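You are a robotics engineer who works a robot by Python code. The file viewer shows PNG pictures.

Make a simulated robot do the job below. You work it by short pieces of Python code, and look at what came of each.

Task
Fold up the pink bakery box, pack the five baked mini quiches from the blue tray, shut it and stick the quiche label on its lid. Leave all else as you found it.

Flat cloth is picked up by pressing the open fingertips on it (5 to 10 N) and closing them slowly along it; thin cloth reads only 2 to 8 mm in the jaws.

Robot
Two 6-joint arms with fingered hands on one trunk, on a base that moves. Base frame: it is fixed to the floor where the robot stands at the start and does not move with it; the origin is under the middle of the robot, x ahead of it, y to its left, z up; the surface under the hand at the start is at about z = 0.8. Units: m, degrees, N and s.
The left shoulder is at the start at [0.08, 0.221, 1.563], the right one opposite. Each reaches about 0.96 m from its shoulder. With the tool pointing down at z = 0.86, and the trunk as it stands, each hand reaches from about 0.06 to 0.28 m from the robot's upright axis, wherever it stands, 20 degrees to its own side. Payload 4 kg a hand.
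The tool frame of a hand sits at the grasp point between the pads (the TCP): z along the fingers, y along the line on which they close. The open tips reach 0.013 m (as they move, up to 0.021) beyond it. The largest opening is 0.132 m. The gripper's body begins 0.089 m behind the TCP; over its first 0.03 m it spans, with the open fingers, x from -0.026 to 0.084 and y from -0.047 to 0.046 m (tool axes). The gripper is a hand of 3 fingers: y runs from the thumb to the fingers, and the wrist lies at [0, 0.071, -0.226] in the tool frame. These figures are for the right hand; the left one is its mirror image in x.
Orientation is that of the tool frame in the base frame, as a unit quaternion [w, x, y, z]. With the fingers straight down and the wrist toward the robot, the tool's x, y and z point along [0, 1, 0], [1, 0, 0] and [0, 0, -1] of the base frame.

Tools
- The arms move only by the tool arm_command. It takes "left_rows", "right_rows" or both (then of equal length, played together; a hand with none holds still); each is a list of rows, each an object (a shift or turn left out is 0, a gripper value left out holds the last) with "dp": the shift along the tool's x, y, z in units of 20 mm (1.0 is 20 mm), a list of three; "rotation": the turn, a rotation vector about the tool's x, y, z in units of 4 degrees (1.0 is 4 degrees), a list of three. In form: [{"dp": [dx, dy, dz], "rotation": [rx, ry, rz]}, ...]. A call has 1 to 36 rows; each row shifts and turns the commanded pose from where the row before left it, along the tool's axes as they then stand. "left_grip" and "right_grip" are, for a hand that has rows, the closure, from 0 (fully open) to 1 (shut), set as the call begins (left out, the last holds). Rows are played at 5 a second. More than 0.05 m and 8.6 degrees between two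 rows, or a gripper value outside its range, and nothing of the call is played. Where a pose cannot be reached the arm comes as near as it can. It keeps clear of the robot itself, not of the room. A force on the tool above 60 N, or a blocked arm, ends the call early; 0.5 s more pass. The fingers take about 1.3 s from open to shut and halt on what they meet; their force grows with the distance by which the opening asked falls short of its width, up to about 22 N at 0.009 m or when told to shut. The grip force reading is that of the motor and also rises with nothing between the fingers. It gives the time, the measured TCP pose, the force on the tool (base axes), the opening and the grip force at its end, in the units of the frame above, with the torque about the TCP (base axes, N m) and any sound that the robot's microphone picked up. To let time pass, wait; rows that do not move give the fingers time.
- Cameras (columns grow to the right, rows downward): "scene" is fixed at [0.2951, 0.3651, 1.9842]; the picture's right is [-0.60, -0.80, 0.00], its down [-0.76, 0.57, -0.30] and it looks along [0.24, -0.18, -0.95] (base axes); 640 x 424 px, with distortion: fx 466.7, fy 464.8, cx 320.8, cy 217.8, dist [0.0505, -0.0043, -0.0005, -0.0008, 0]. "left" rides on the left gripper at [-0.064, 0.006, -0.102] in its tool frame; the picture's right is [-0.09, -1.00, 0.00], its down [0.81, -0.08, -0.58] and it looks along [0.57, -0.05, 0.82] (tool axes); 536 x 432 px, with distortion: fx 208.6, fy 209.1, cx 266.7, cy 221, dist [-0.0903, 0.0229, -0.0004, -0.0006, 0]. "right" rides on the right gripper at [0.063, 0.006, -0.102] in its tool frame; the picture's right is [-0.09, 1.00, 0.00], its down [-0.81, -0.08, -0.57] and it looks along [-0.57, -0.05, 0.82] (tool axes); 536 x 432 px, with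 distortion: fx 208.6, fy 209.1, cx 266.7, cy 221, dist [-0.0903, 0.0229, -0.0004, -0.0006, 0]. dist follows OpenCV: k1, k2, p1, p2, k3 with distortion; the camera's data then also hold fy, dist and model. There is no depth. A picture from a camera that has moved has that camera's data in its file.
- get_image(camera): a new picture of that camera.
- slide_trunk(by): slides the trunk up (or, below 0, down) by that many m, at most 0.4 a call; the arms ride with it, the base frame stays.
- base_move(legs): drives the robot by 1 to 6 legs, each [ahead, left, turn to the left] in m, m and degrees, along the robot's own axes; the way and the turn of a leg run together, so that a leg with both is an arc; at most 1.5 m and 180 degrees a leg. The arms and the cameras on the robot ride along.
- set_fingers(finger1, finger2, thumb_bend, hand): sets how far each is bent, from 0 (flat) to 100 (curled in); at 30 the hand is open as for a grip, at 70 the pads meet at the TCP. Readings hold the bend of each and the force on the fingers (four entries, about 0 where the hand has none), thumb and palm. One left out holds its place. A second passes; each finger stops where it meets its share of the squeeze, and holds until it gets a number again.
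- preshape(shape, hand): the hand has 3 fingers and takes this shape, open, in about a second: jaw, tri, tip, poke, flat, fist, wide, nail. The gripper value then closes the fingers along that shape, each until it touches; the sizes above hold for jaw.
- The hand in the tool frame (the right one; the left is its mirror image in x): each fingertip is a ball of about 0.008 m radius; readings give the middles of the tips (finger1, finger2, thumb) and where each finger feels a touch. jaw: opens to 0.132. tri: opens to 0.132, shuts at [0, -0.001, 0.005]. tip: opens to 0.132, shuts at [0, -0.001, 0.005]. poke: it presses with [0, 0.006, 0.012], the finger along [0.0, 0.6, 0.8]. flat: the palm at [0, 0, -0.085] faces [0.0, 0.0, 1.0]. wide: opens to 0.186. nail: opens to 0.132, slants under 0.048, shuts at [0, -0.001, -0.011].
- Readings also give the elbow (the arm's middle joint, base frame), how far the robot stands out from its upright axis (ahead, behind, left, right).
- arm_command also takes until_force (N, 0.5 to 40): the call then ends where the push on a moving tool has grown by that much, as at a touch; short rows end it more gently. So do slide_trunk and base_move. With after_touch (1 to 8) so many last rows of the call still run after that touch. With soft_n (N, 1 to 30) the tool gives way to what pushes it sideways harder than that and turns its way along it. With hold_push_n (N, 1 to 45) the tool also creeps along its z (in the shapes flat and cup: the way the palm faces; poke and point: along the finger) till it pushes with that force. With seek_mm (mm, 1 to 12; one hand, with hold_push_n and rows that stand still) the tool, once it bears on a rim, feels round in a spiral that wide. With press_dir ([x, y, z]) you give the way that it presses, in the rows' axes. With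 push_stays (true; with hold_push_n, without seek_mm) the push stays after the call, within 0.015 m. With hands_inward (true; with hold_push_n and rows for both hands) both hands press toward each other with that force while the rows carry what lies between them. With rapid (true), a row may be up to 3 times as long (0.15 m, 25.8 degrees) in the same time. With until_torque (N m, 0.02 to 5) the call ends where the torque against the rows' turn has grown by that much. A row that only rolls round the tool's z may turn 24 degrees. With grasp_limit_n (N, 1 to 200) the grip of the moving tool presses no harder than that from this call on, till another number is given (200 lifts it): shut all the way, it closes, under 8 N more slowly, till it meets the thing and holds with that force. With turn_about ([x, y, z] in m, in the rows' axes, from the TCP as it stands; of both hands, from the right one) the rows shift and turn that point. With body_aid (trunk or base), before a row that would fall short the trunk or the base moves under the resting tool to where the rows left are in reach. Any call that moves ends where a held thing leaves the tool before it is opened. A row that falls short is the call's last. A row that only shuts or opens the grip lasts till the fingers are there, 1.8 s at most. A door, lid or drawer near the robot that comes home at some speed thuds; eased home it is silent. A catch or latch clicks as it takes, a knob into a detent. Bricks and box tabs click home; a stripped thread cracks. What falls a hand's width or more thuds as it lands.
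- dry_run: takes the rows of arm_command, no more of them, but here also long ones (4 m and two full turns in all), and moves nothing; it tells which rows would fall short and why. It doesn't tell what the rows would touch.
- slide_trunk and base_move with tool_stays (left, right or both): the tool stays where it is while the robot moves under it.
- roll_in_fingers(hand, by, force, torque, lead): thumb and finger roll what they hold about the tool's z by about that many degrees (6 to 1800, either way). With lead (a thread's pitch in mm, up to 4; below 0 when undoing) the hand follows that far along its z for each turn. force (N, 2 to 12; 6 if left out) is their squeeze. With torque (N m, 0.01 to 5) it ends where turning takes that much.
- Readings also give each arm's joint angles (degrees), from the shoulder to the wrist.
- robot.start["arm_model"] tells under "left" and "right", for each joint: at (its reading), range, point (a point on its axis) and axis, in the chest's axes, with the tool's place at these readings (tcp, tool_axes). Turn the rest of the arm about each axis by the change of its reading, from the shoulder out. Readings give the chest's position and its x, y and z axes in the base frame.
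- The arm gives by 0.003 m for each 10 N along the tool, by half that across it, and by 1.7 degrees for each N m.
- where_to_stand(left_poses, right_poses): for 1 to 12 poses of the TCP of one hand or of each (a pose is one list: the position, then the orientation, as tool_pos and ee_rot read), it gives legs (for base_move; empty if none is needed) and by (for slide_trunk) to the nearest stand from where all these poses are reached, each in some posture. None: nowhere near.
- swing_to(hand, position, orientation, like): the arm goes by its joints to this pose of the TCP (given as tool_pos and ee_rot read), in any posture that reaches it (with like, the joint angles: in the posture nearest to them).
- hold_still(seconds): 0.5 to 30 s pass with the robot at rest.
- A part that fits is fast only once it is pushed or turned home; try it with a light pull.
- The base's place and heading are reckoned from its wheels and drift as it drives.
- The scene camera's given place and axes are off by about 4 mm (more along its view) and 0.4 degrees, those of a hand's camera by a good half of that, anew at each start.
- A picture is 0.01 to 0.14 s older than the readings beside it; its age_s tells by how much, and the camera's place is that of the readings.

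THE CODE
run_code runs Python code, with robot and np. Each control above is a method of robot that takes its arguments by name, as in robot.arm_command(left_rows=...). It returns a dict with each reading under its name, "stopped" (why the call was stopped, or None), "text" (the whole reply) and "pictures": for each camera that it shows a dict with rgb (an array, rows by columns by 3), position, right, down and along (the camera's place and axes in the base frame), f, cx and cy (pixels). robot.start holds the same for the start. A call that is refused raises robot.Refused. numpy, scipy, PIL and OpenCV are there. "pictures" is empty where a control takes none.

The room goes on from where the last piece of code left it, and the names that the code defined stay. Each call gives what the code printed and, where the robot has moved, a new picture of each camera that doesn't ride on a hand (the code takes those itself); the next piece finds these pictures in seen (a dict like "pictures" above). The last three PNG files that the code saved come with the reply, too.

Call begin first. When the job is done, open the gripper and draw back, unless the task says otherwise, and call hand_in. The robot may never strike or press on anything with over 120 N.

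Request:
begin()

```text
The code runs in /workdir/runs/start0.
clock: 0.0
left_tool_pos: [0.4229, 0.6501, 0.9714]
left_ee_rot: [0.001, 0.706, 0.708, -0.001]
left_wrist_force: [-0.4, 1.0, -0.1]
left_torque: [-0.01, 0.05, 0.03]
left_width: 0.1319
left_grip_force: 0.1
left_shape: jaw
left_bend: [30.0, 30.0, 30.0]
left_finger forces: [0.0, 0.0, 0.0, 0.1, 0.0, 0.0]
left_fingertips: [[-0.0119, 0.0733, 0.0045], [0.0131, 0.0738, 0.0045], [0.0002, -0.0745, 0.0045]]
left_joint angles: [46.2, 37.7, 0.0, 43.5, -29.2, -108.7, -48.9]
left_elbow: [0.2578, 0.4051, 1.289]
right_tool_pos: [0.6654, -0.1535, 1.0373]
right_ee_rot: [0.001, 0.707, 0.707, -0.001]
right_wrist_force: [0.1, -0.3, 0.6]
right_torque: [-0.01, 0.02, -0.05]
right_width: 0.132
right_grip_force: 0.0
right_shape: jaw
right_bend: [30.0, 30.0, 30.0]
right_finger forces: [0.0, 0.1, 0.0, 0.1, 0.1, 0.0]
right_fingertips: [[0.0115, 0.0735, 0.0046], [-0.0115, 0.0738, 0.005], [0.0003, -0.0747, 0.0045]]
right_joint angles: [-5.8, 56.1, 0.0, 19.8, 4.1, -115.6, 6.3]
right_elbow: [0.4111, -0.1887, 1.3857]
trunk travel left (down, up): [-0.815, 0.025]
robot x, y, heading: [-0.0015, 0.0005, 0.0]
stands out: [0.794, 0.29, 0.704, 0.297]
chest position: [0.004, 0.0018, 1.5614]
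chest axes: [[1.0, 0.0, -0.0034], [0.0, 1.0, -0.0014], [0.0034, 0.0014, 1.0]]
at 0 s; pictures: scene
```

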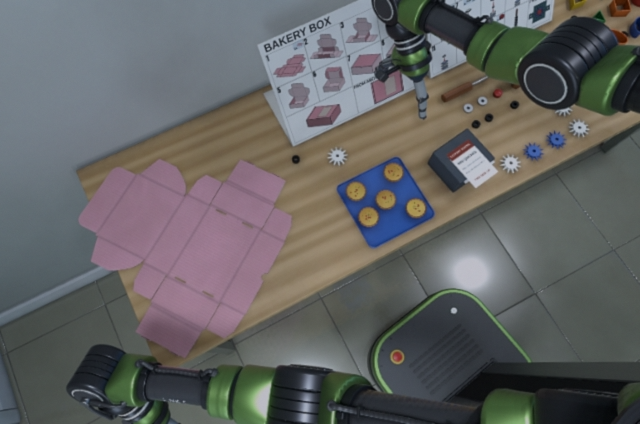

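```python
from PIL import Image
import cv2, json
print({k:(v if k not in('pictures','text') else None) for k,v in robot.start.items()})
def save(im,name,s=1,crop=None):
    if crop is not None:
        x0,y0,x1,y1=crop; im=im[y0:y1,x0:x1]
    if s!=1: im=cv2.resize(im,None,fx=s,fy=s,interpolation=cv2.INTER_CUBIC)
    Image.fromarray(im).save(name)
r=robot.get_image(camera='scene'); print(r.keys()); P=r['pictures']['scene']; print({k:v for k,v in P.items() if k!='rgb'})
save(P['rgb'],'s.png',2.5)
r=robot.get_image(camera='left'); save(r['pictures']['left']['rgb'],'l.png',2)
r=robot.get_image(camera='right'); save(r['pictures']['right']['rgb'],'r.png',2)
```

```text
{'stopped': None, 'text': None, 'clock': 0.0, 'left_tool_pos': [0.4229, 0.6501, 0.9714], 'left_ee_rot': [0.001, 0.706, 0.708, -0.001], 'left_wrist_force': [-0.4, 1.0, -0.1], 'left_torque': [-0.01, 0.05, 0.03], 'left_width': 0.1319, 'left_grip_force': 0.1, 'left_shape': 'jaw', 'left_bend': [30.0, 30.0, 30.0], 'left_finger forces': [0.0, 0.0, 0.0, 0.1, 0.0, 0.0], 'left_fingertips': [[-0.0119, 0.0733, 0.0045], [0.0131, 0.0738, 0.0045], [0.0002, -0.0745, 0.0045]], 'left_joint angles': [46.2, 37.7, 0.0, 43.5, -29.2, -108.7, -48.9], 'left_elbow': [0.2578, 0.4051, 1.289], 'right_tool_pos': [0.6654, -0.1535, 1.0373], 'right_ee_rot': [0.001, 0.707, 0.707, -0.001], 'right_wrist_force': [0.1, -0.3, 0.6], 'right_torque': [-0.01, 0.02, -0.05], 'right_width': 0.132, 'right_grip_force': 0.0, 'right_shape': 'jaw', 'right_bend': [30.0, 30.0, 30.0], 'right_finger forces': [0.0, 0.1, 0.0, 0.1, 0.1, 0.0], 'right_fingertips': [[0.0115, 0.0735, 0.0046], [-0.0115, 0.0738, 0.005], [0.0003, -0.0747, 0.0045]], 'right_joint angles': [-5.8, 56.1, 0.0, 19.8, 4.1, -115.6, 6.3], 'right_elbow': [0.4111, -0.1887, 1.3857], 'trunk travel left (down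, up)': [-0.815, 0.025], 'robot x, y, heading': [-0.0015, 0.0005, 0.0], 'stands out': [0.794, 0.29, 0.704, 0.297], 'chest position': [0.004, 0.0018, 1.5614], 'chest axes': [[1.0, 0.0, -0.0034], [0.0, 1.0, -0.0014], [0.0034, 0.0014, 1.0]], 'pictures': None, 'arm_model': {'left': {'at': [46.2, 37.7, 0.0, 43.53, -29.24, -108.74, -48.87], 'range': [[-107.0, 107.0], [-66.0, 124.0], [0.0, 0.0], [2.0, 147.0], [-164.0, 164.0], [-115.0, 115.0], [-172.0, 172.0]], 'point': [[0.0744, 0.2185, 0.1043], [0.0748, 0.2187, 0.0007], [0.1227, 0.2685, -0.0881], [0.2551, 0.4062, -0.2719], [0.3262, 0.4802, -0.3258], [0.4854, 0.6462, -0.3605], [0.4407, 0.6462, -0.4144]], 'axis': [[-0.0034, -0.0014, 1.0], [0.7218, -0.6921, 0.0015], [0.0, 0.0, 0.0], [0.7218, -0.6921, 0.0015], [-0.6845, -0.7136, 0.1492], [0.5799, -0.657, -0.4818], [0.6383, -0.0011, 0.7698]], 'slides': [False, False, False, False, False, False, False], 'tcp': [0.416, 0.6465, -0.5865], 'tool_axes': [[-0.0002, 1.0, 0.0016], [1.0, 0.0001, 0.0058], [0.0058, 0.0016, -1.0]]}, 'right': {'at': [-5.82, 56.13, 0.0, 19.79, 4.15, -115.62, 6.25], 'range': [[-107.0, 107.0], [-66.0, 124.0], [0.0, 0.0], [2.0, 147.0], [-164.0, 164.0], [-115.0, 115.0], [-172.0, 172.0]], 'point': [[0.0744, -0.2231, 0.1037], [0.0748, -0.223, 0.0001], [0.1679, -0.2134, -0.0623], [0.4062, -0.189, -0.1762], [0.5028, -0.1791, -0.2393], [0.7274, -0.1562, -0.2951], [0.6827, -0.1561, -0.3489]], 'axis': [[0.0034, 0.0014, -1.0], [0.1013, -0.9949, -0.001], [0.0, 0.0, 0.0], [0.1013, -0.9949, -0.001], [0.9658, 0.0986, -0.2398], [0.0838, -0.9939, -0.0713], [-0.6389, 0.0013, -0.7692]], 'slides': [False, False, False, False, False, False, False], 'tcp': [0.6578, -0.1558, -0.521], 'tool_axes': [[0.0, 1.0, 0.0017], [1.0, 0.0, 0.005], [0.005, 0.0017, -1.0]]}}}
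dict_keys(['stopped', 'text', 'taken', 'pictures'])
{'position': array([0.2951, 0.3651, 1.9842]), 'right': array([-0.5981, -0.8014,  0.    ]), 'down': array([-0.7638,  0.5701, -0.3025]), 'along': array([ 0.2424, -0.1809, -0.9532]), 'f': 466.7, 'cx': 320.8, 'cy': 217.8, 'fy': 464.8, 'dist': array([ 0.0505, -0.0043, -0.0005, -0.0008,  0.    ]), 'model': 'radial', 'age_s': 0.128}
at 0 s; pictures: s.png, l.png, r.png
```

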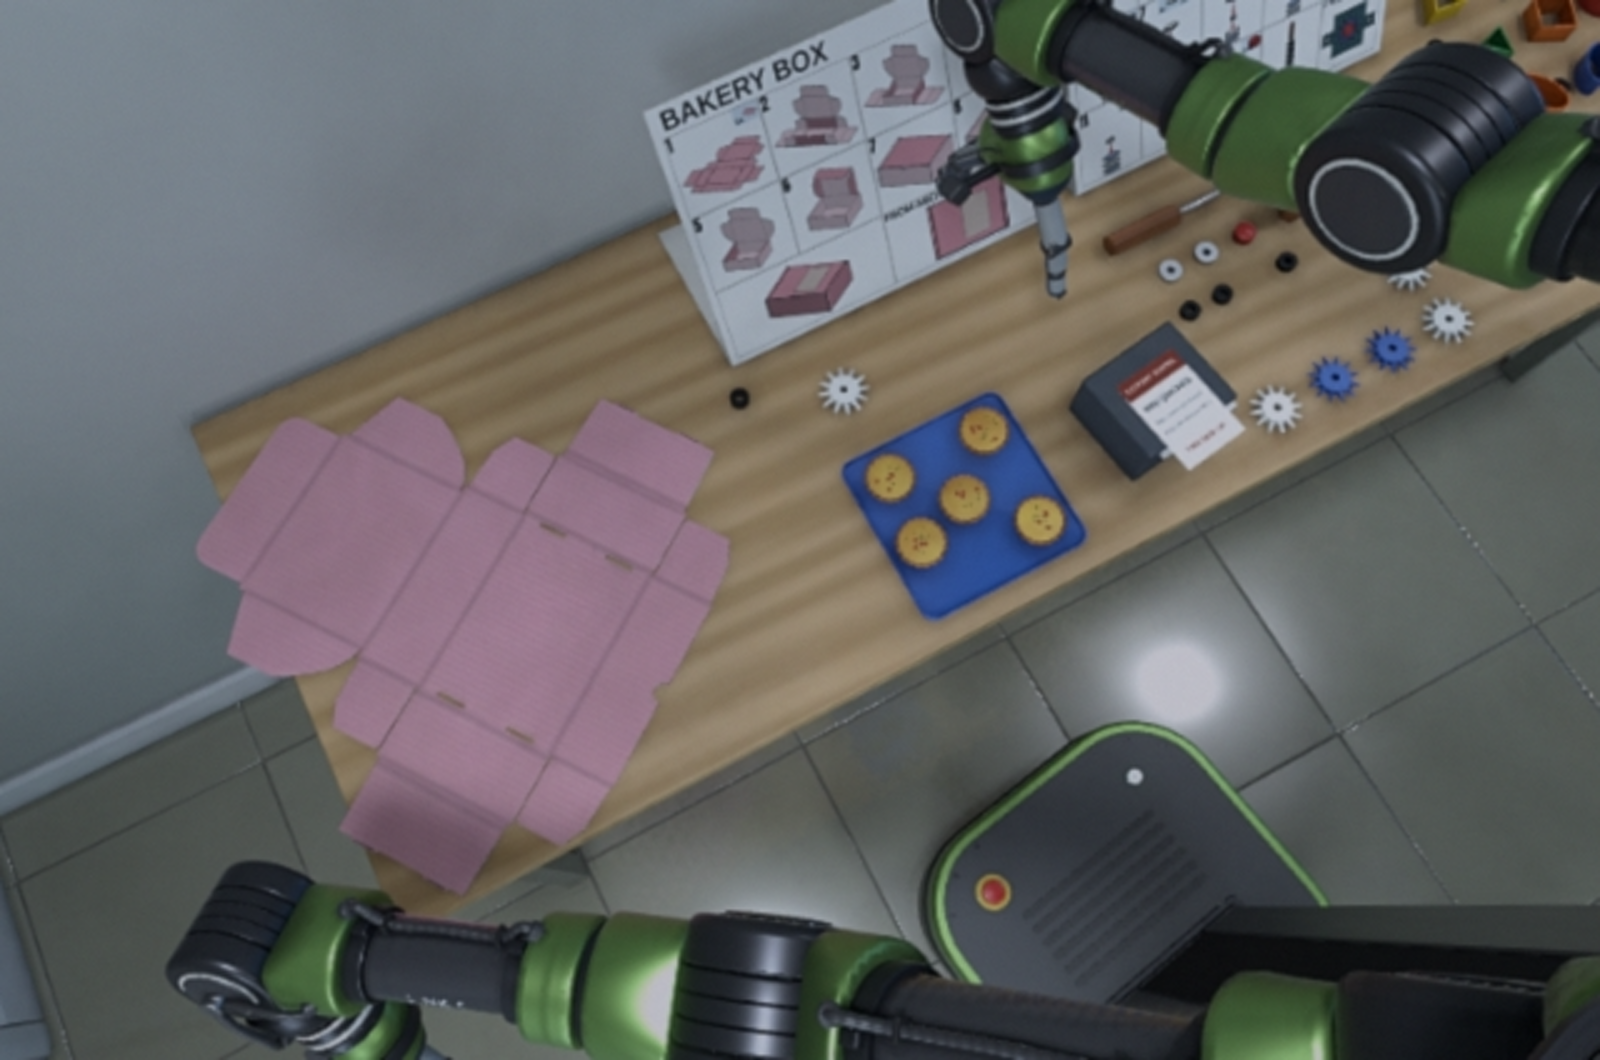

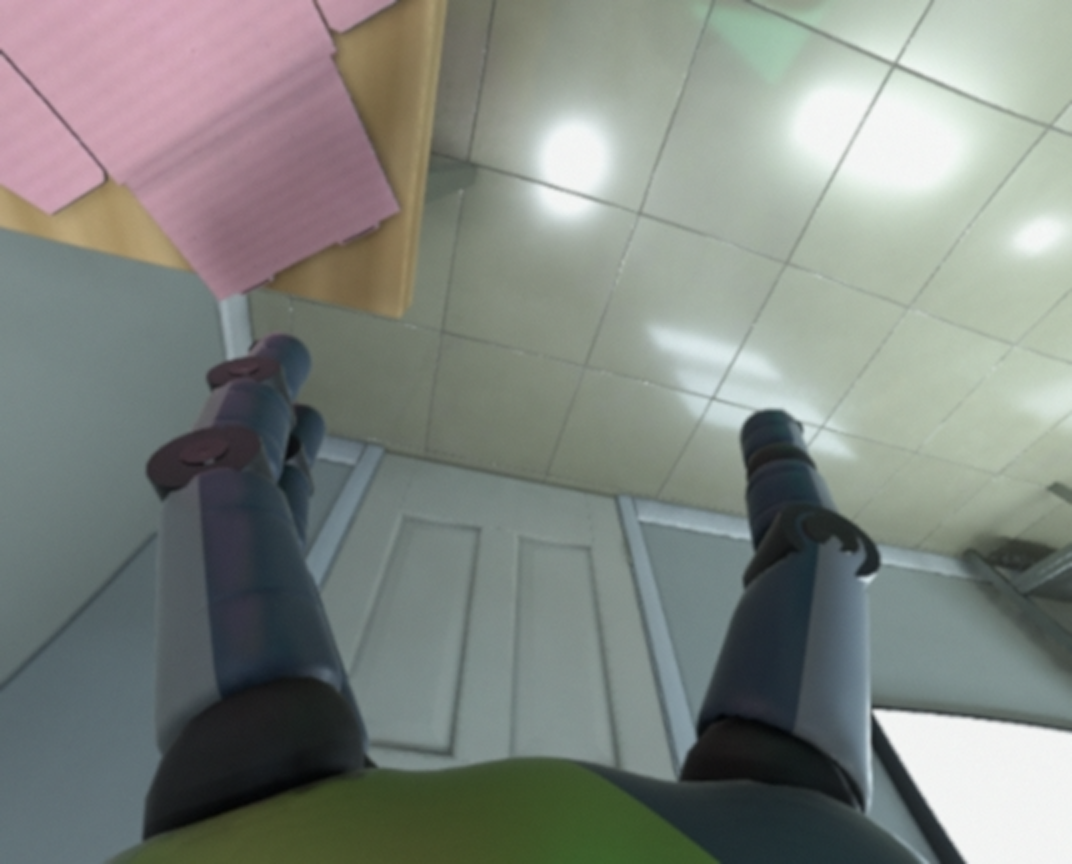

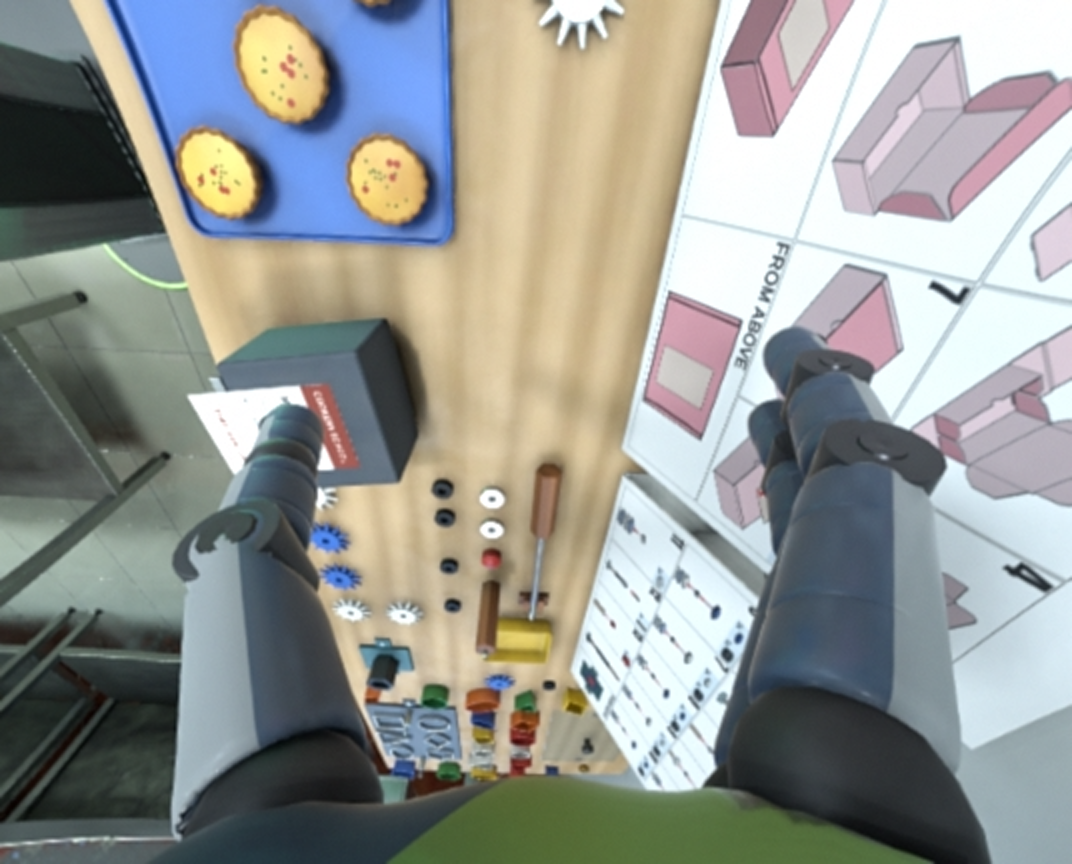

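```python
from scipy.spatial.transform import Rotation as Rot
def Kof(P): return np.array([[P['f'],0,P['cx']],[0,P.get('fy',P['f']),P['cy']],[0,0,1.]])
def Rof(P): return np.array([P['right'],P['down'],P['along']]) # rows
def ray(P,uv):
    uv=np.array(uv,float).reshape(-1,1,2)
    n=cv2.undistortPointsIter(uv,Kof(P),np.array(P['dist'],float),None,None,(3,100,1e-9)).reshape(-1,2)
    d=np.c_[n,np.ones(len(n))]@Rof(P)
    return d/np.linalg.norm(d,axis=1,keepdims=True)
def px2w(P,uv,z=0.8):
    d=ray(P,uv); o=np.array(P['position'])
    t=(z-o[2])/d[:,2]
    return o+d*t[:,None]
def w2px(P,X):
    X=np.array(X,float).reshape(-1,3)
    c=(X-np.array(P['position']))@Rof(P).T
    x=c[:,0]/c[:,2]; y=c[:,1]/c[:,2]
    k1,k2,p1,p2,k3=P['dist']; r2=x*x+y*y
    f=1+k1*r2+k2*r2**2+k3*r2**3
    xd=x*f+2*p1*x*y+p2*(r2+2*x*x); yd=y*f+p1*(r2+2*y*y)+2*p2*x*y
    uv=np.c_[P['f']*xd+P['cx'],P.get('fy',P['f'])*yd+P['cy']]
    uv[(c[:,2]<=0.005)|(r2>4)]=-1e4
    return uv
def ortho(P,o,ex,ey,w,h,res):
    # image col along ex, row along ey
    U,V=np.meshgrid(np.arange(int(w/res))*res,np.arange(int(h/res))*res)
    X=np.array(o)+U[...,None]*np.array(ex)+V[...,None]*np.array(ey)
    uv=w2px(P,X.reshape(-1,3)).reshape(U.shape+(2,)).astype(np.float32)
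    return cv2.remap(P['rgb'],uv[...,0],uv[...,1],cv2.INTER_CUBIC)
def topview(P,x0,x1,y0,y1,z=0.8,res=0.001,grid=0.05):
    im=ortho(P,[x1,y1,z],[0,-1,0],[-1,0,0],y1-y0,x1-x0,res).copy()
    if grid:
        ov=im.copy()
        for x in np.arange(np.ceil(x0/grid)*grid,x1,grid):
            r_=int(round((x1-x)/res)); cv2.line(ov,(0,r_),(im.shape[1],r_),(0,255,255),1); cv2.putText(im,'%.2f'%x,(2,r_-2),0,0.4,(255,255,0),1);cv2.putText(ov,'%.2f'%x,(2,r_-2),0,0.4,(255,255,0),1)
        for y in np.arange(np.ceil(y0/grid)*grid,y1,grid):
            c_=int(round((y1-y)/res)); cv2.line(ov,(c_,0),(c_,im.shape[0]),(0,255,255),1); cv2.putText(im,'%.2f'%y,(c_+2,12),0,0.4,(255,255,0),1);cv2.putText(ov,'%.2f'%y,(c_+2,12),0,0.4,(255,255,0),1)
        im=cv2.addWeighted(im,0.75,ov,0.25,0)
    return im
def cam(c): return robot.get_image(camera=c)['pictures'][c]
S0=cam('scene')
save(topview(S0,0.2,1.15,-0.5,0.8,res=0.001),'top.png')
```

```text
at 0 s; pictures: top.png
```

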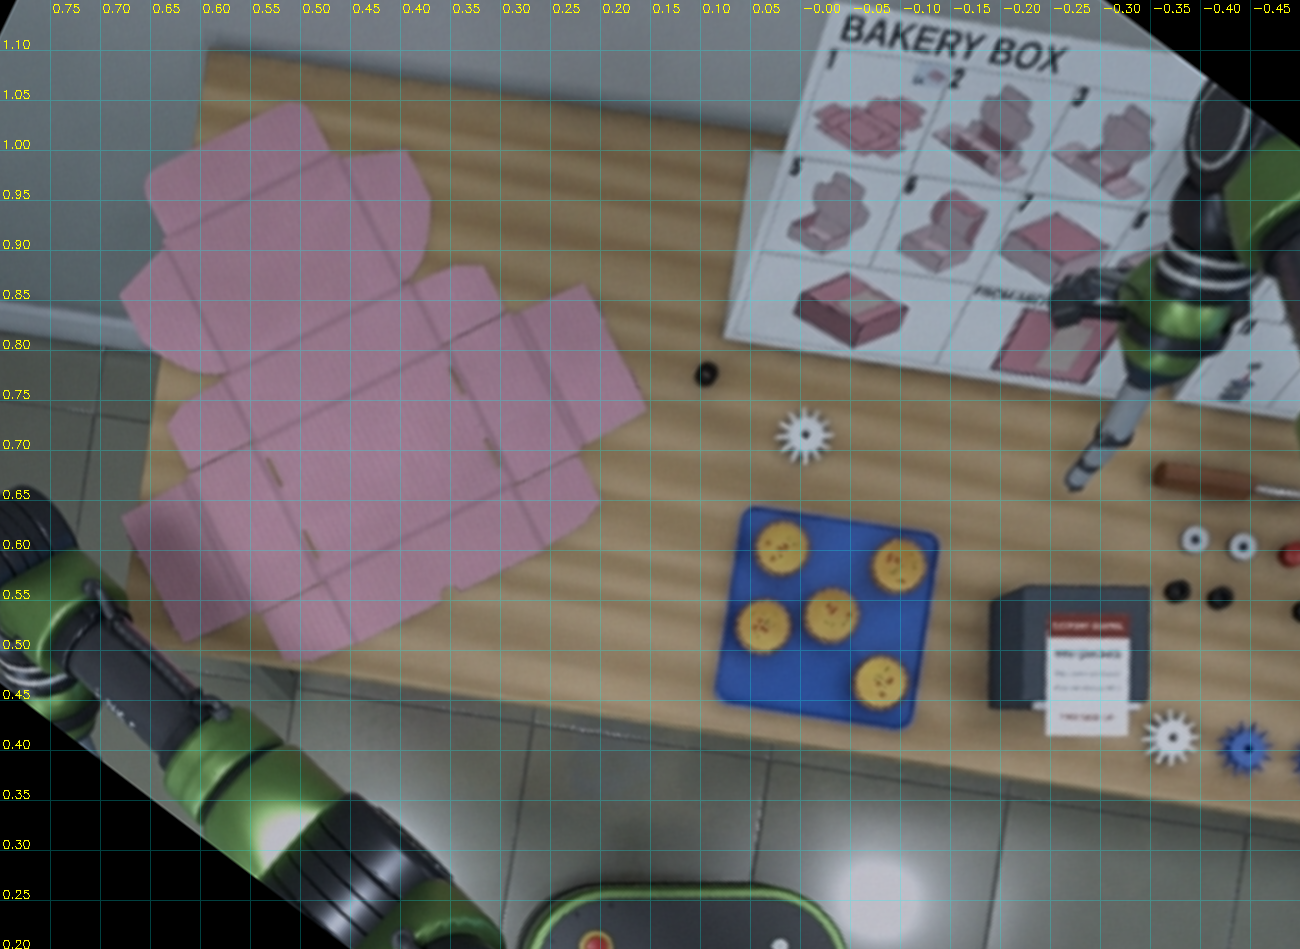

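```python
def q2R(q): return Rot.from_quat([q[1],q[2],q[3],q[0]]).as_matrix()
def R2q(R):
    q=Rot.from_matrix(R).as_quat(); return [float(q[3]),float(q[0]),float(q[1]),float(q[2])]
ST=dict(robot.start)
def upd(r):
    for k,v in r.items():
        if k not in('pictures',): ST[k]=v
    return r
def pose(h): return np.array(ST[h+'_tool_pos']),q2R(ST[h+'_ee_rot'])
def rv(v,deg=None):
    v=np.array(v,float)
    if deg is not None: v=v/np.linalg.norm(v)*np.radians(deg)
    return Rot.from_rotvec(v).as_matrix()
def Rz(d): return rv([0,0,1],d)
def Rx(d): return rv([1,0,0],d)
def Ry(d): return rv([0,1,0],d)
def nrm(v): v=np.array(v,float); return v/np.linalg.norm(v)
def frame(z,y):
    z=nrm(z); y=np.array(y,float); y=nrm(y-z*(y@z)); return np.c_[np.cross(y,z),y,z]
RD=frame([0,0,-1],[1,0,0])
def interp(p0,R0,p1,R1,n):
    w=Rot.from_matrix(R0.T@R1).as_rotvec()
    return [(p0+(p1-p0)*i/n,R0@rv(w*i/n)) for i in range(1,n+1)]
def nsteps(p0,R0,p1,R1,step=0.03,ang=7):
    a=np.degrees(np.linalg.norm(Rot.from_matrix(R0.T@R1).as_rotvec()))
    return max(1,int(np.ceil(max(np.linalg.norm(p1-p0)/step,a/ang)-1e-6)))
def torows(p0,R0,path):
    rows=[]
    for p,R in path:
        rows.append({'dp':[float(x) for x in R0.T@(p-p0)/0.02],'rotation':[float(x) for x in np.degrees(Rot.from_matrix(R0.T@R).as_rotvec())/4]})
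        p0,R0=p,R
    return rows
AM=robot.start['arm_model']
def fk(h,q,full=False):
    m=AM[h]; R=np.eye(3); t=np.zeros(3); pts=[]; axs=[]
    for i in range(7):
        a=np.array(m['axis'][i]); c=np.array(m['point'][i])
        pts.append(R@c+t); axs.append(R@a)
        if np.linalg.norm(a)<0.5: continue
        Ri=rv(nrm(a)*np.radians(q[i]-m['at'][i]))
        t=R@(c-Ri@c)+t; R=R@Ri
    p=R@np.array(m['tcp'])+t; Rt=R@np.array(m['tool_axes']).T
    return (p,Rt,np.array(pts),np.array(axs)) if full else (p,Rt)
def chest(): return np.array(ST['chest position']),np.array(ST['chest axes']).T
def ik(h,p,R,q0,ch=None,it=60):
    cp,cR=ch if ch is not None else chest()
    pl=cR.T@(np.array(p)-cp); Rl=cR.T@R
    q=np.array(q0,float); lim=np.array(AM[h]['range'])
    for k in range(it):
        pp,RR,pts,axs=fk(h,q,True)
        e=np.r_[pl-pp,0.3*Rot.from_matrix(Rl@RR.T).as_rotvec()]
        if np.linalg.norm(e)<2e-4: break
        J=np.r_[np.cross(axs,pp-pts).T,0.3*axs.T]
        dq=np.degrees(J.T@np.linalg.solve(J@J.T+1e-4*np.eye(6),e))
        m=np.abs(dq).max()
        if m>20: dq*=20/m
        q=np.clip(q+dq,lim[:,0],lim[:,1])
    return q,np.linalg.norm(e)
def allik(h,p,R,ch=None,n=24):
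    rng=np.random.default_rng(0); lim=np.array(AM[h]['range']); out=[]
    for k in range(n):
        q0=np.array(ST[h+'_joint angles']) if k==0 else lim[:,0]+(lim[:,1]-lim[:,0])*rng.random(7)
        q,e=ik(h,p,R,q0,ch)
        if e<1e-3 and not any(np.abs(q-o).max()<3 for o in out): out.append(q)
    return out
np.set_printoptions(precision=4,suppress=True,linewidth=160)
for h in('left','right'):
    p,R,pts,axs=fk(h,ST[h+'_joint angles'],True); cp,cR=chest(); print(cR@p+cp,pose(h)[0]); print(pts@cR.T+cp)
    print('joints in tool frame\n',(pts-p)@R, '\n',axs@R)
for yaw in (0,45,90):
  for tilt in (0,20,40):
    R=Ry(-tilt)@Rz(yaw)@RD
    print(yaw,tilt,[np.round(q) for q in allik('right',[0.66,-0.13,1.0],R)])
```

```text
[0.4181 0.6473 0.9724] [0.4229 0.6501 0.9714]
[[0.0788 0.2204 1.6651]
 [0.0788 0.2205 1.5615]
 [0.1264 0.2702 1.4725]
 [0.2582 0.4076 1.2881]
 [0.3291 0.4815 1.2338]
 [0.4881 0.6475 1.1982]
 [0.4433 0.6474 1.1444]]
joints in tool frame
 [[-0.4274 -0.3371 -0.6935]
 [-0.4273 -0.3373 -0.5899]
 [-0.3776 -0.29   -0.5008]
 [-0.2399 -0.1589 -0.316 ]
 [-0.166  -0.0882 -0.2616]
 [ 0.      0.0707 -0.2256]
 [-0.      0.0257 -0.172 ]] 
 [[-0.0006  0.003  -1.    ]
 [-0.6918  0.7222  0.0026]
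 [ 0.      0.      0.    ]
 [-0.6918  0.7222  0.0026]
 [-0.7137 -0.6831 -0.1547]
 [-0.6575  0.5773  0.4843]
 [ 0.      0.6428 -0.7661]]
[ 0.6599 -0.1552  1.0381] [ 0.6654 -0.1535  1.0373]
[[ 0.0788 -0.2212  1.6652]
 [ 0.0788 -0.2212  1.5616]
 [ 0.1717 -0.2117  1.4988]
 [ 0.4095 -0.1876  1.3839]
 [ 0.5059 -0.1778  1.3204]
 [ 0.7303 -0.1551  1.2638]
 [ 0.6854 -0.1551  1.2101]]
joints in tool frame
 [[-0.0671 -0.5801 -0.628 ]
 [-0.067  -0.5802 -0.5244]
 [-0.0574 -0.4875 -0.4615]
 [-0.0329 -0.2498 -0.3462]
 [-0.023  -0.1536 -0.2826]
 [-0.      0.0707 -0.2256]
 [-0.      0.0258 -0.172 ]] 
 [[ 0.0011 -0.0017  1.    ]
 [-0.9949  0.1018  0.0012]
 [ 0.      0.      0.    ]
 [-0.9949  0.1018  0.0012]
 [ 0.099   0.9644  0.2451]
 [-0.9939  0.0841  0.0706]
 [-0.     -0.6427  0.766 ]]
0 0 []
0 20 [array([  -9.,   33.,    0.,   58.,    3., -111.,   10.])]
0 40 [array([-11.,  18.,   0.,  78.,   0., -96.,  11.])]
45 0 []
45 20 [array([ -14.,   31.,    0.,   60.,  -25., -107.,  -30.]), array([-14.,  31.,   0.,  60., 155., 107., 150.])]
45 40 [array([-17.,  18.,   0.,  77., -29., -93., -21.]), array([-17.,  18.,   0.,  77., 151.,  93., 159.])]
90 0 [array([-16.,  39.,   0.,  46., -38., -96., -75.]), array([-16.,  39.,   0.,  46., 142.,  96., 105.])]
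90 20 [array([-18.,  24.,   0.,  69., -44., -89., -66.]), array([-18.,  24.,   0.,  69., 136.,  89., 114.])]
90 40 [array([-20.,  13.,   0.,  78., -53., -77., -48.]), array([-20.,  13.,   0.,  78., 127.,  77., 132.])]
at 0 s; pictures: none, as the robot has not moved
```

```python
CMD={}
def cpose(h):
    return pose(h)
def brief(hs=('left','right')):
    s='t=%.1f stop=%s'%(ST['clock'],ST.get('stopped'))
    for h in hs:
        s+='\n %s p=%s F=%s w=%.4f gf=%.1f q=%s'%(h[0].upper(),ST[h+'_tool_pos'],ST[h+'_wrist_force'],ST[h+'_width'],ST[h+'_grip_force'],[round(x) for x in ST[h+'_joint angles']])
    print(s)
def play(paths,quiet=False,**kw):
    # paths: dict hand -> list of (p,R)
    n=max(len(v) for v in paths.values())
    rows={}
    for h,v in paths.items():
        v=list(v)+[v[-1]]*(n-len(v))
        rows[h]=torows(*cpose(h),v)
    for i in range(0,n,36):
        r=upd(robot.arm_command(**{h+'_rows':rows[h][i:i+36] for h in rows},**kw))
        if r['stopped']: break
    if not quiet: brief(list(paths))
    return r
def move(h,p=None,R=None,step=0.03,ang=7,grip=None,d=None,**kw):
    p0,R0=cpose(h); p=p0 if p is None else np.array(p,float); R=R0 if R is None else R
    if d is not None: p=p+np.array(d)
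    if grip is not None: kw[h+'_grip']=grip
    return play({h:interp(p0,R0,p,R,nsteps(p0,R0,p,R,step,ang))},**kw)
R=Rz(-7)@Ry(-55)@Rz(90)@RD
print(allik('right',[0.66,-0.12,1.03],R))
r=move('right',[0.64,-0.12,1.03],R); print(r['text']); print(r['pictures'].keys())
Pb=cam('right'); save(Pb['rgb'][::-1,::-1],'r.png',2.5)
```

```text
[array([-25.507 ,  10.9846,   0.    ,  78.4594, -63.5391, -79.1503, -28.9824]), array([-25.4975,  10.9802,   0.    ,  78.4666, 116.4594,  79.1562, 151.0094])]
t=1.0 stop=None
 R p=[0.6648, -0.1526, 1.0375] F=[0.5, 0.1, -0.3] w=0.1320 gf=0.0 q=[-6, 55, 0, 22, 3, -116, 6]
clock: 1.0
left_tool_pos: [0.4226, 0.6488, 0.9724]
left_ee_rot: [0.0, 0.706, 0.708, -0.001]
left_wrist_force: [0.5, 0.4, 0.1]
left_torque: [-0.03, -0.01, 0.02]
left_width: 0.1319
left_grip_force: 0.0
left_shape: jaw
left_bend: [30.0, 30.0, 30.0]
left_finger forces: [0.0, 0.0, 0.0, 0.0, 0.0, 0.0]
left_fingertips: [[-0.0119, 0.0733, 0.0045], [0.0131, 0.0738, 0.0045], [0.0002, -0.0745, 0.0045]]
left_joint angles: [46.2, 37.7, 0.0, 43.5, -29.3, -108.9, -48.9]
left_elbow: [0.2604, 0.4066, 1.2901]
right_tool_pos: [0.6648, -0.1526, 1.0375]
right_ee_rot: [0.007, 0.701, 0.713, -0.002]
right_wrist_force: [0.5, 0.1, -0.3]
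right_torque: [0.06, 0.04, 0.01]
right_width: 0.132
right_grip_force: 0.0
right_shape: jaw
right_bend: [30.0, 30.0, 30.0]
right_finger forces: [0.0, 0.1, 0.0, 0.0, 0.0, 0.0]
right_fingertips: [[0.0115, 0.0735, 0.0046], [-0.0115, 0.0738, 0.005], [0.0003, -0.0747, 0.0045]]
right_joint angles: [-6.2, 55.0, 0.0, 22.0, 3.1, -116.3, 5.8]
right_elbow: [0.4066, -0.1854, 1.3773]
right hand out of reach, approached as far as the arm can: row 1 (row 1: joint 5 at its end (1 is at the shoulder); short by 0.003 m and 6.0 degrees)
right joints allow a turn about the tool's z of: [10.0, -180.0]
trunk travel left (down, up): [-0.815, 0.025]
robot x, y, heading: [-0.0015, 0.0005, 0.0]
stands out: [0.792, 0.29, 0.704, 0.298]
chest position: [0.0039, 0.0017, 1.5614]
chest axes: [[1.0, 0.0, -0.0033], [0.0, 1.0, -0.0013], [0.0033, 0.0013, 1.0]]
dict_keys([])
at 1 s; pictures: scene, r.png
```

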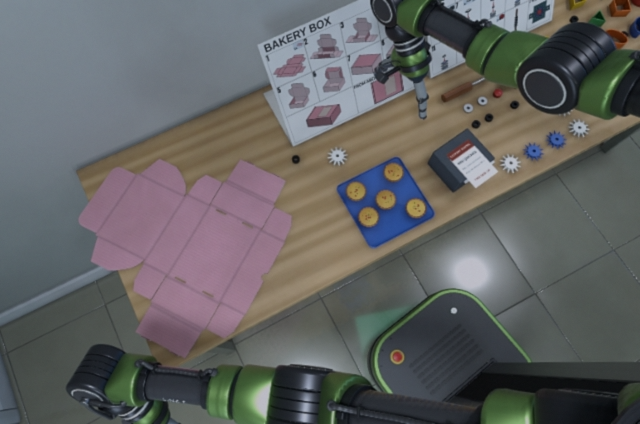

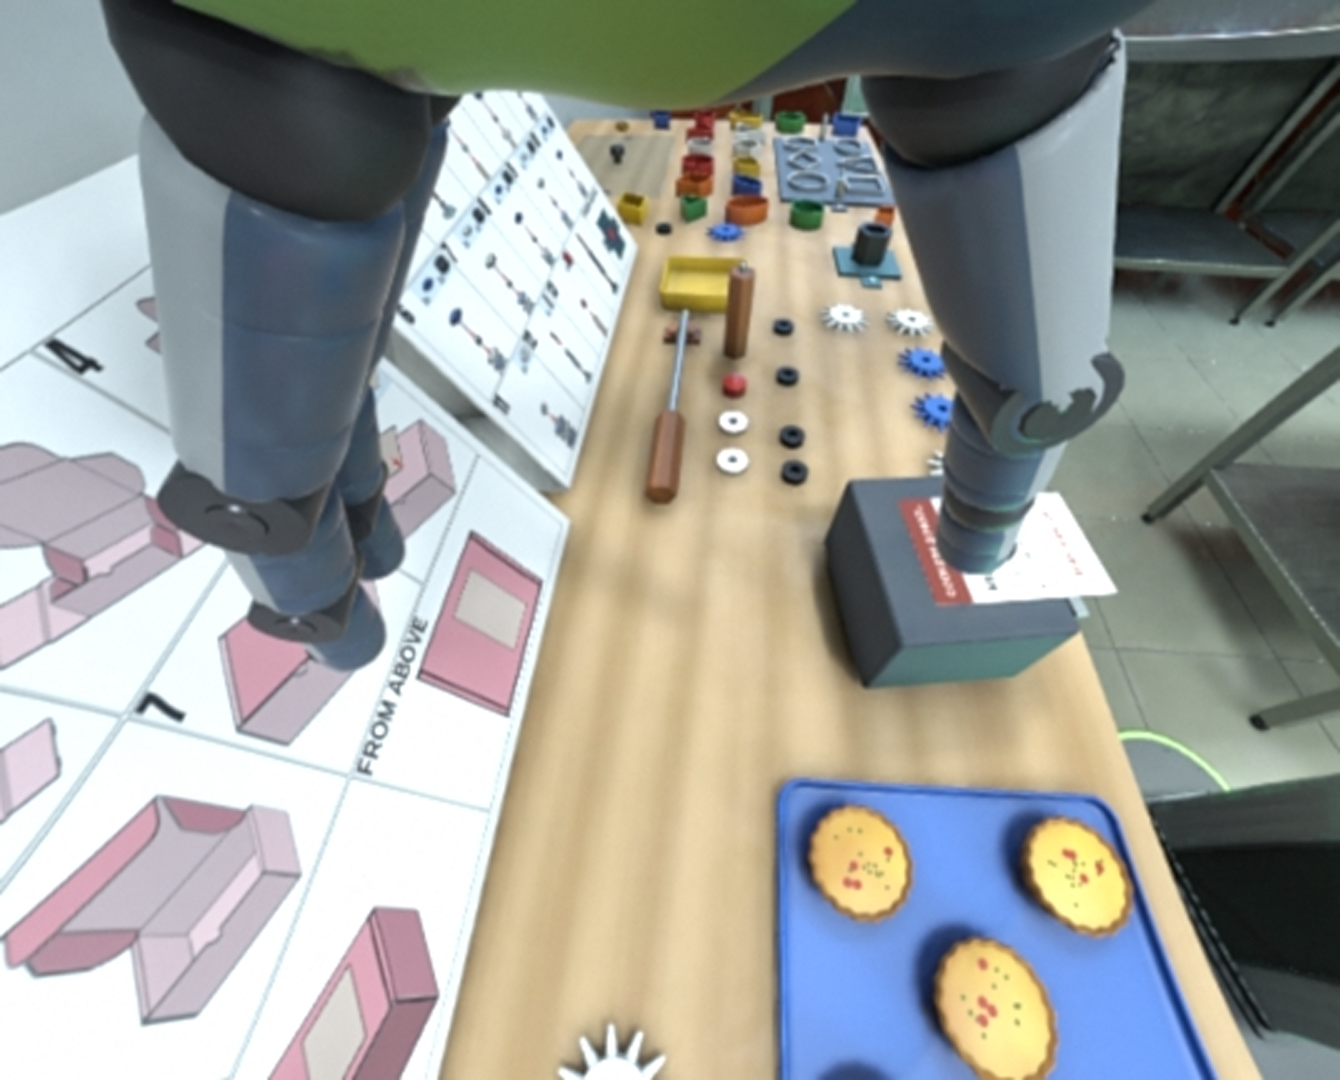

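```python
def check(h,path,q0=None,ch=None,verbose=True):
    q=np.array(ST[h+'_joint angles'] if q0 is None else q0,float); lim=np.array(AM[h]['range']); worst=0; mm=999; Q=[]
    for p,R in path:
        q,e=ik(h,p,R,q,ch); worst=max(worst,e); Q.append(q)
        m=np.minimum(q-lim[:,0],lim[:,1]-q); m[2]=999; mm=min(mm,m.min())
    if verbose: print('check',h,'err %.4f margin %.1f'%(worst,mm),np.round(q))
    return worst,mm,np.array(Q)
def via(h,pts,step=0.03,ang=7,start=None):
    p0,R0=cpose(h) if start is None else start; out=[]
    for p,R in pts:
        p=p0 if p is None else np.array(p,float); R=R0 if R is None else R
        out+=interp(p0,R0,p,R,nsteps(p0,R0,p,R,step,ang)); p0,R0=p,R
    return out
_play=play
def play(paths,quiet=False,**kw):
    n=max(len(v) for v in paths.values())
    rows={}
    for h,v in paths.items():
        v=list(v)+[v[-1]]*(n-len(v))
        rows[h]=torows(*cpose(h),v)
    for i in range(0,n,36):
        r=upd(robot.arm_command(**{h+'_rows':rows[h][i:i+36] for h in rows},**kw))
        extra=[l for l in r['text'].split('\n') if not (l.split(':')[0] in r or 'joints allow' in l)]
        if extra: print('  !!',' | '.join(extra))
        if r['stopped'] or any('out of reach' in l for l in extra): break
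    if not quiet: brief(list(paths))
    return r
pa=via('right',[([0.65,-0.14,1.04],Ry(-25)@RD),([0.64,-0.12,1.03],R)])
w,m,Q=check('right',pa)
r=play({'right':pa})
Pb=cam('right'); save(Pb['rgb'][::-1,::-1],'r.png',2.5)
```

```text
check right err 0.0430 margin 0.0 [-27.   8.   0.  82. -63. -81. -29.]
t=1.8 stop=None
 R p=[0.6665, -0.151, 1.0367] F=[0.3, -0.7, 0.5] w=0.1320 gf=0.0 q=[-6, 56, 0, 20, 3, -115, 6]
at 2 s; pictures: scene, r.png
```

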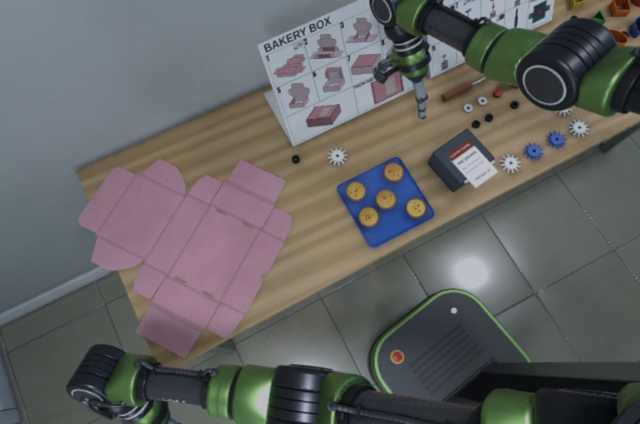

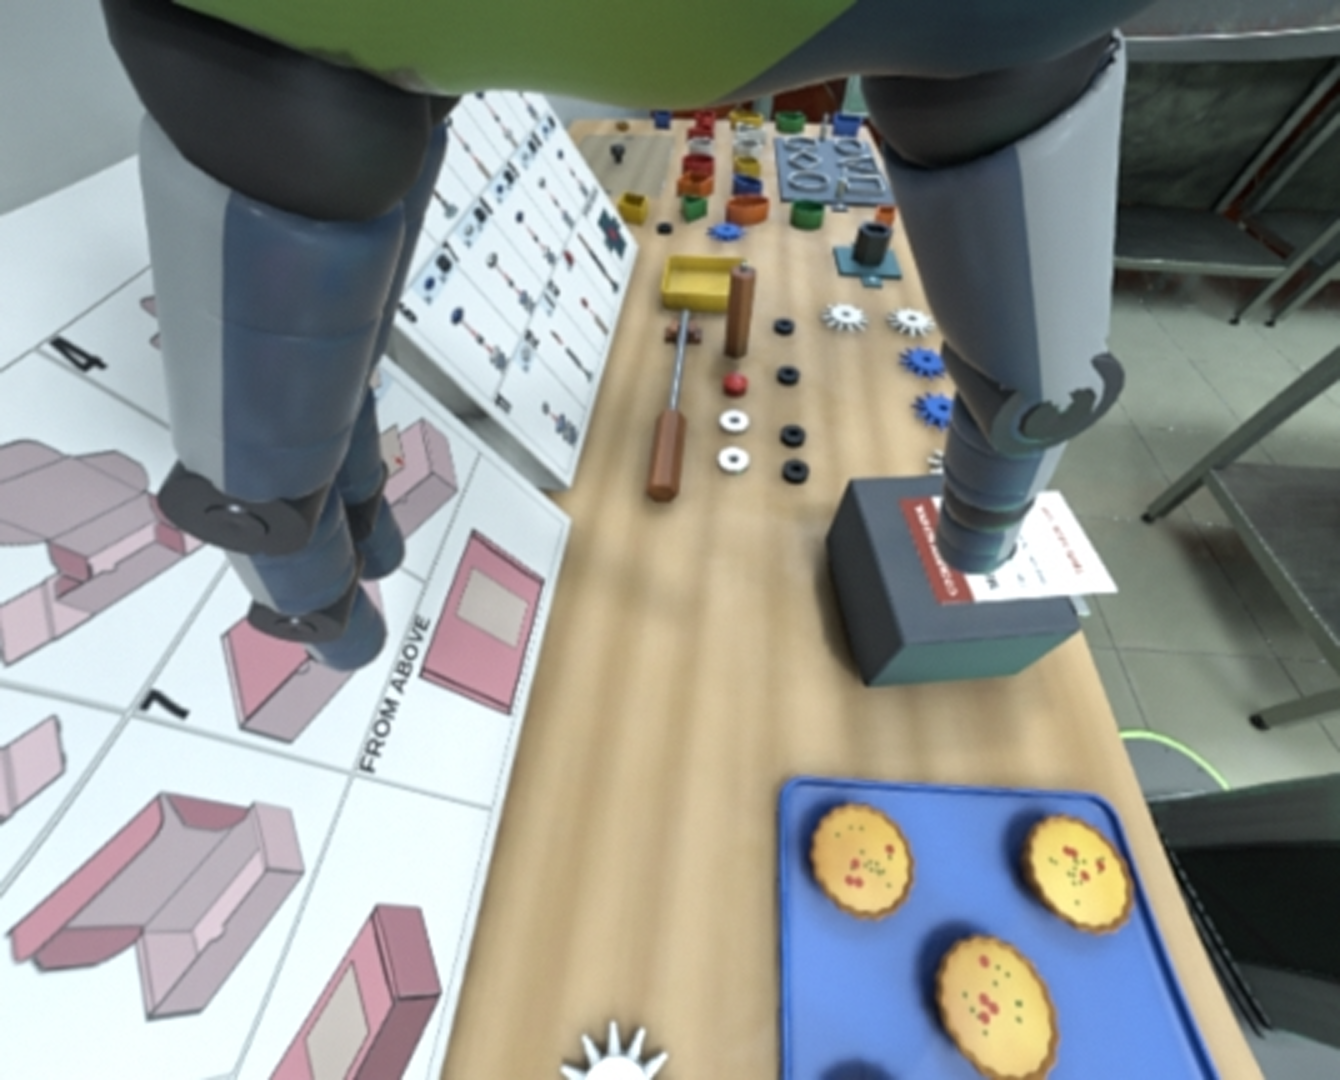

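```python
print([l for l in r['text'].split('\n') if 'reach' in l or 'allow' in l])
def play(paths,quiet=False,**kw):
    n=max(len(v) for v in paths.values())
    rows={}
    for h,v in paths.items():
        v=list(v)+[v[-1]]*(n-len(v))
        rows[h]=torows(*cpose(h),v)
    for i in range(0,n,36):
        r=upd(robot.arm_command(**{h+'_rows':rows[h][i:i+36] for h in rows},**kw))
        extra=showextra(r)
        if r['stopped'] or any('out of reach' in l for l in extra): break
    if not quiet: brief(list(paths))
    return r
KEYS=set(robot.start.keys())
def showextra(r):
    extra=[l for l in r['text'].split('\n') if not (l.split(':')[0] in KEYS or 'joints allow' in l)]
    if extra: print('  !!',' | '.join(extra))
    return extra
def fkw(h,q):
    cp,cR=chest(); p,R=fk(h,q); return cR@p+cp,cR@R
def jpath(h,q1,p1=None,R1=None,q0=None,start=None,step=0.03,ang=6.5):
    q0=np.array(ST[h+'_joint angles'] if q0 is None else q0,float); q1=np.array(q1,float)
    ps,Rs=cpose(h) if start is None else start
    e0=ps-fkw(h,q0)[0]; e1=(np.array(p1)-fkw(h,q1)[0]) if p1 is not None else e0
    out=[]; pl,Rl=ps,Rs; N=300
    for i in range(1,N+1):
        s=i/N; p,R=fkw(h,q0+(q1-q0)*s); p=p+e0*(1-s)+e1*s
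        if i==N and R1 is not None: R=R1
        a=np.degrees(np.linalg.norm(Rot.from_matrix(Rl.T@R).as_rotvec()))
        if np.linalg.norm(p-pl)>step or a>ang or i==N: out.append((p,R)); pl,Rl=p,R
    return out
sol=allik('right',[0.64,-0.12,1.03],R); print(sol)
pa=jpath('right',sol[0],[0.64,-0.12,1.03],R)
print(np.array([p for p,_ in pa]))
print(robot.dry_run(right_rows=torows(*cpose('right'),pa))['text'])
```

```text
['right hand out of reach, approached as far as the arm can: row 1 (row 1: joint 5 at its end (1 is at the shoulder); short by 0.005 m and 6.0 degrees)', "right joints allow a turn about the tool's z of: [160.0, -180.0]"]
[array([-26.6535,   8.042 ,   0.    ,  82.2605, -63.4892, -80.5555, -29.2479]), array([-26.6441,   8.0445,   0.    ,  82.255 , 116.5067,  80.5632, 150.7537])]
[[ 0.6716 -0.1512  1.019 ]
 [ 0.676  -0.1512  1.0041]
 [ 0.6795 -0.1509  0.9926]
 [ 0.6822 -0.1501  0.9837]
 [ 0.6839 -0.1489  0.9774]
 [ 0.6846 -0.1473  0.9737]
 [ 0.6841 -0.1452  0.9725]
 [ 0.6823 -0.1426  0.9738]
 [ 0.6794 -0.1398  0.9772]
 [ 0.6752 -0.1366  0.9827]
 [ 0.6697 -0.1331  0.9901]
 [ 0.6629 -0.1295  0.9993]
 [ 0.6547 -0.1257  1.0104]
 [ 0.6452 -0.1219  1.0231]
 [ 0.64   -0.12    1.03  ]]
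every row is in reach
right fingertips at the last pose, as now bent (base frame): [[0.643, -0.048, 1.019], [0.656, -0.05, 1.038], [0.63, -0.197, 1.029]]
at 2 s; pictures: scene
```

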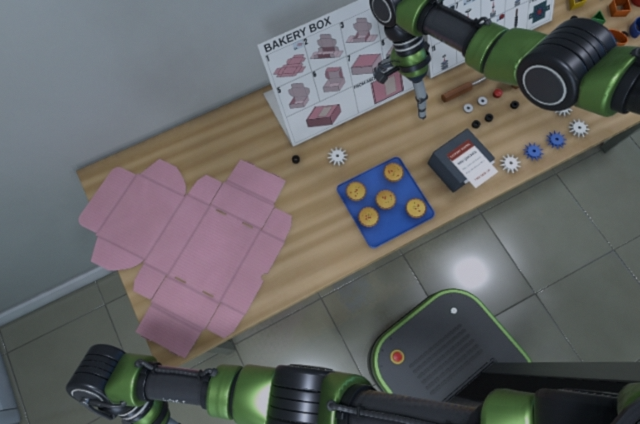

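```python
r=play({'right':pa})
Pb=cam('right'); save(Pb['rgb'][::-1,::-1],'r.png',2.5)
```

```text
t=5.9 stop=None
 R p=[0.6366, -0.1216, 1.0302] F=[0.2, -0.7, 0.3] w=0.1320 gf=0.0 q=[-26, 7, 0, 84, -63, -80, -29]
at 6 s; pictures: scene, r.png
```

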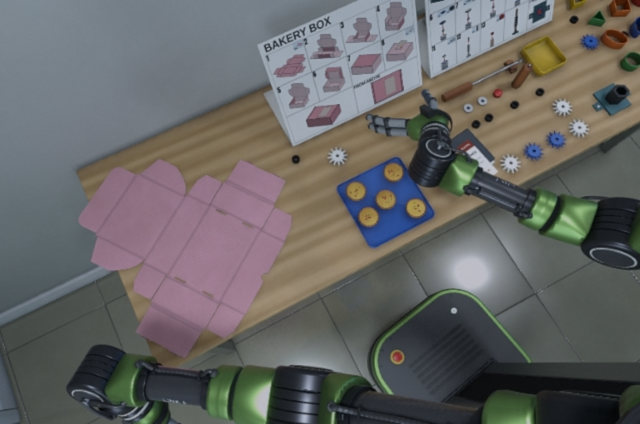

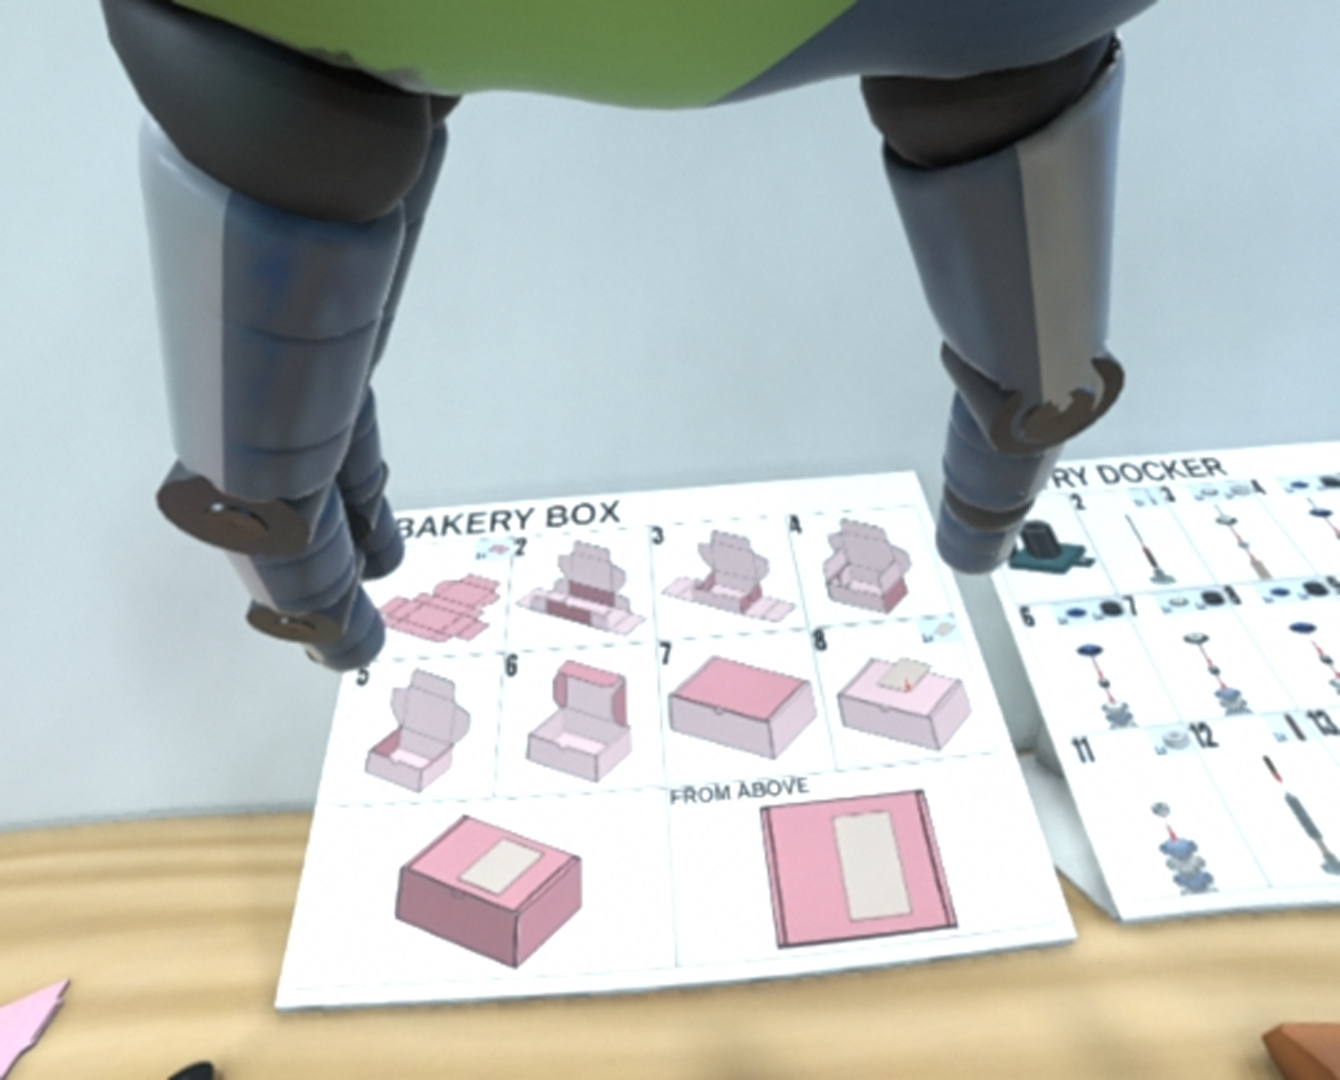

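```python
def tri(obs):
    A=np.zeros((3,3)); b=np.zeros(3); L=[]
    for P,uv in obs:
        d=ray(P,uv)[0]; M=np.eye(3)-np.outer(d,d); A+=M; b+=M@np.array(P['position']); L.append((M,np.array(P['position'])))
    X=np.linalg.solve(A,b); return X,[float(np.linalg.norm(M@(X-o))) for M,o in L]
S=seen['scene']
def unflip(u,v,s=2.5): return (535-((u+.5)/s-.5),431-((v+.5)/s-.5))
print(tri([(S,(294,145.5)),(Pb,unflip(277,1008))]))
print(tri([(S,(421.5,88)),(Pb,unflip(1075,939))]))
print(tri([(S,(307,42)),(Pb,unflip(521,548))]))
print(px2w(S,[(294,145.5),(421.5,88)]),px2w(Pb,[unflip(277,1008),unflip(1075,939)]))
save(S['rgb'],'s.png',5,(240,0,450,160))
```

```text
(array([0.8094, 0.0747, 0.8005]), [0.0022558003645810148, 0.002255800364581132])
(array([ 0.7343, -0.3332,  0.8052]), [0.005778049713658551, 0.005778049713658582])
(array([ 0.9179, -0.0595,  1.0285]), [0.0016867272286156993, 0.0016867272286156876])
[[ 0.8116  0.073   0.8   ]
 [ 0.7393 -0.3311  0.8   ]] [[ 0.8072  0.0755  0.8   ]
 [ 0.7368 -0.3443  0.8   ]]
at 6 s; pictures: s.png
```

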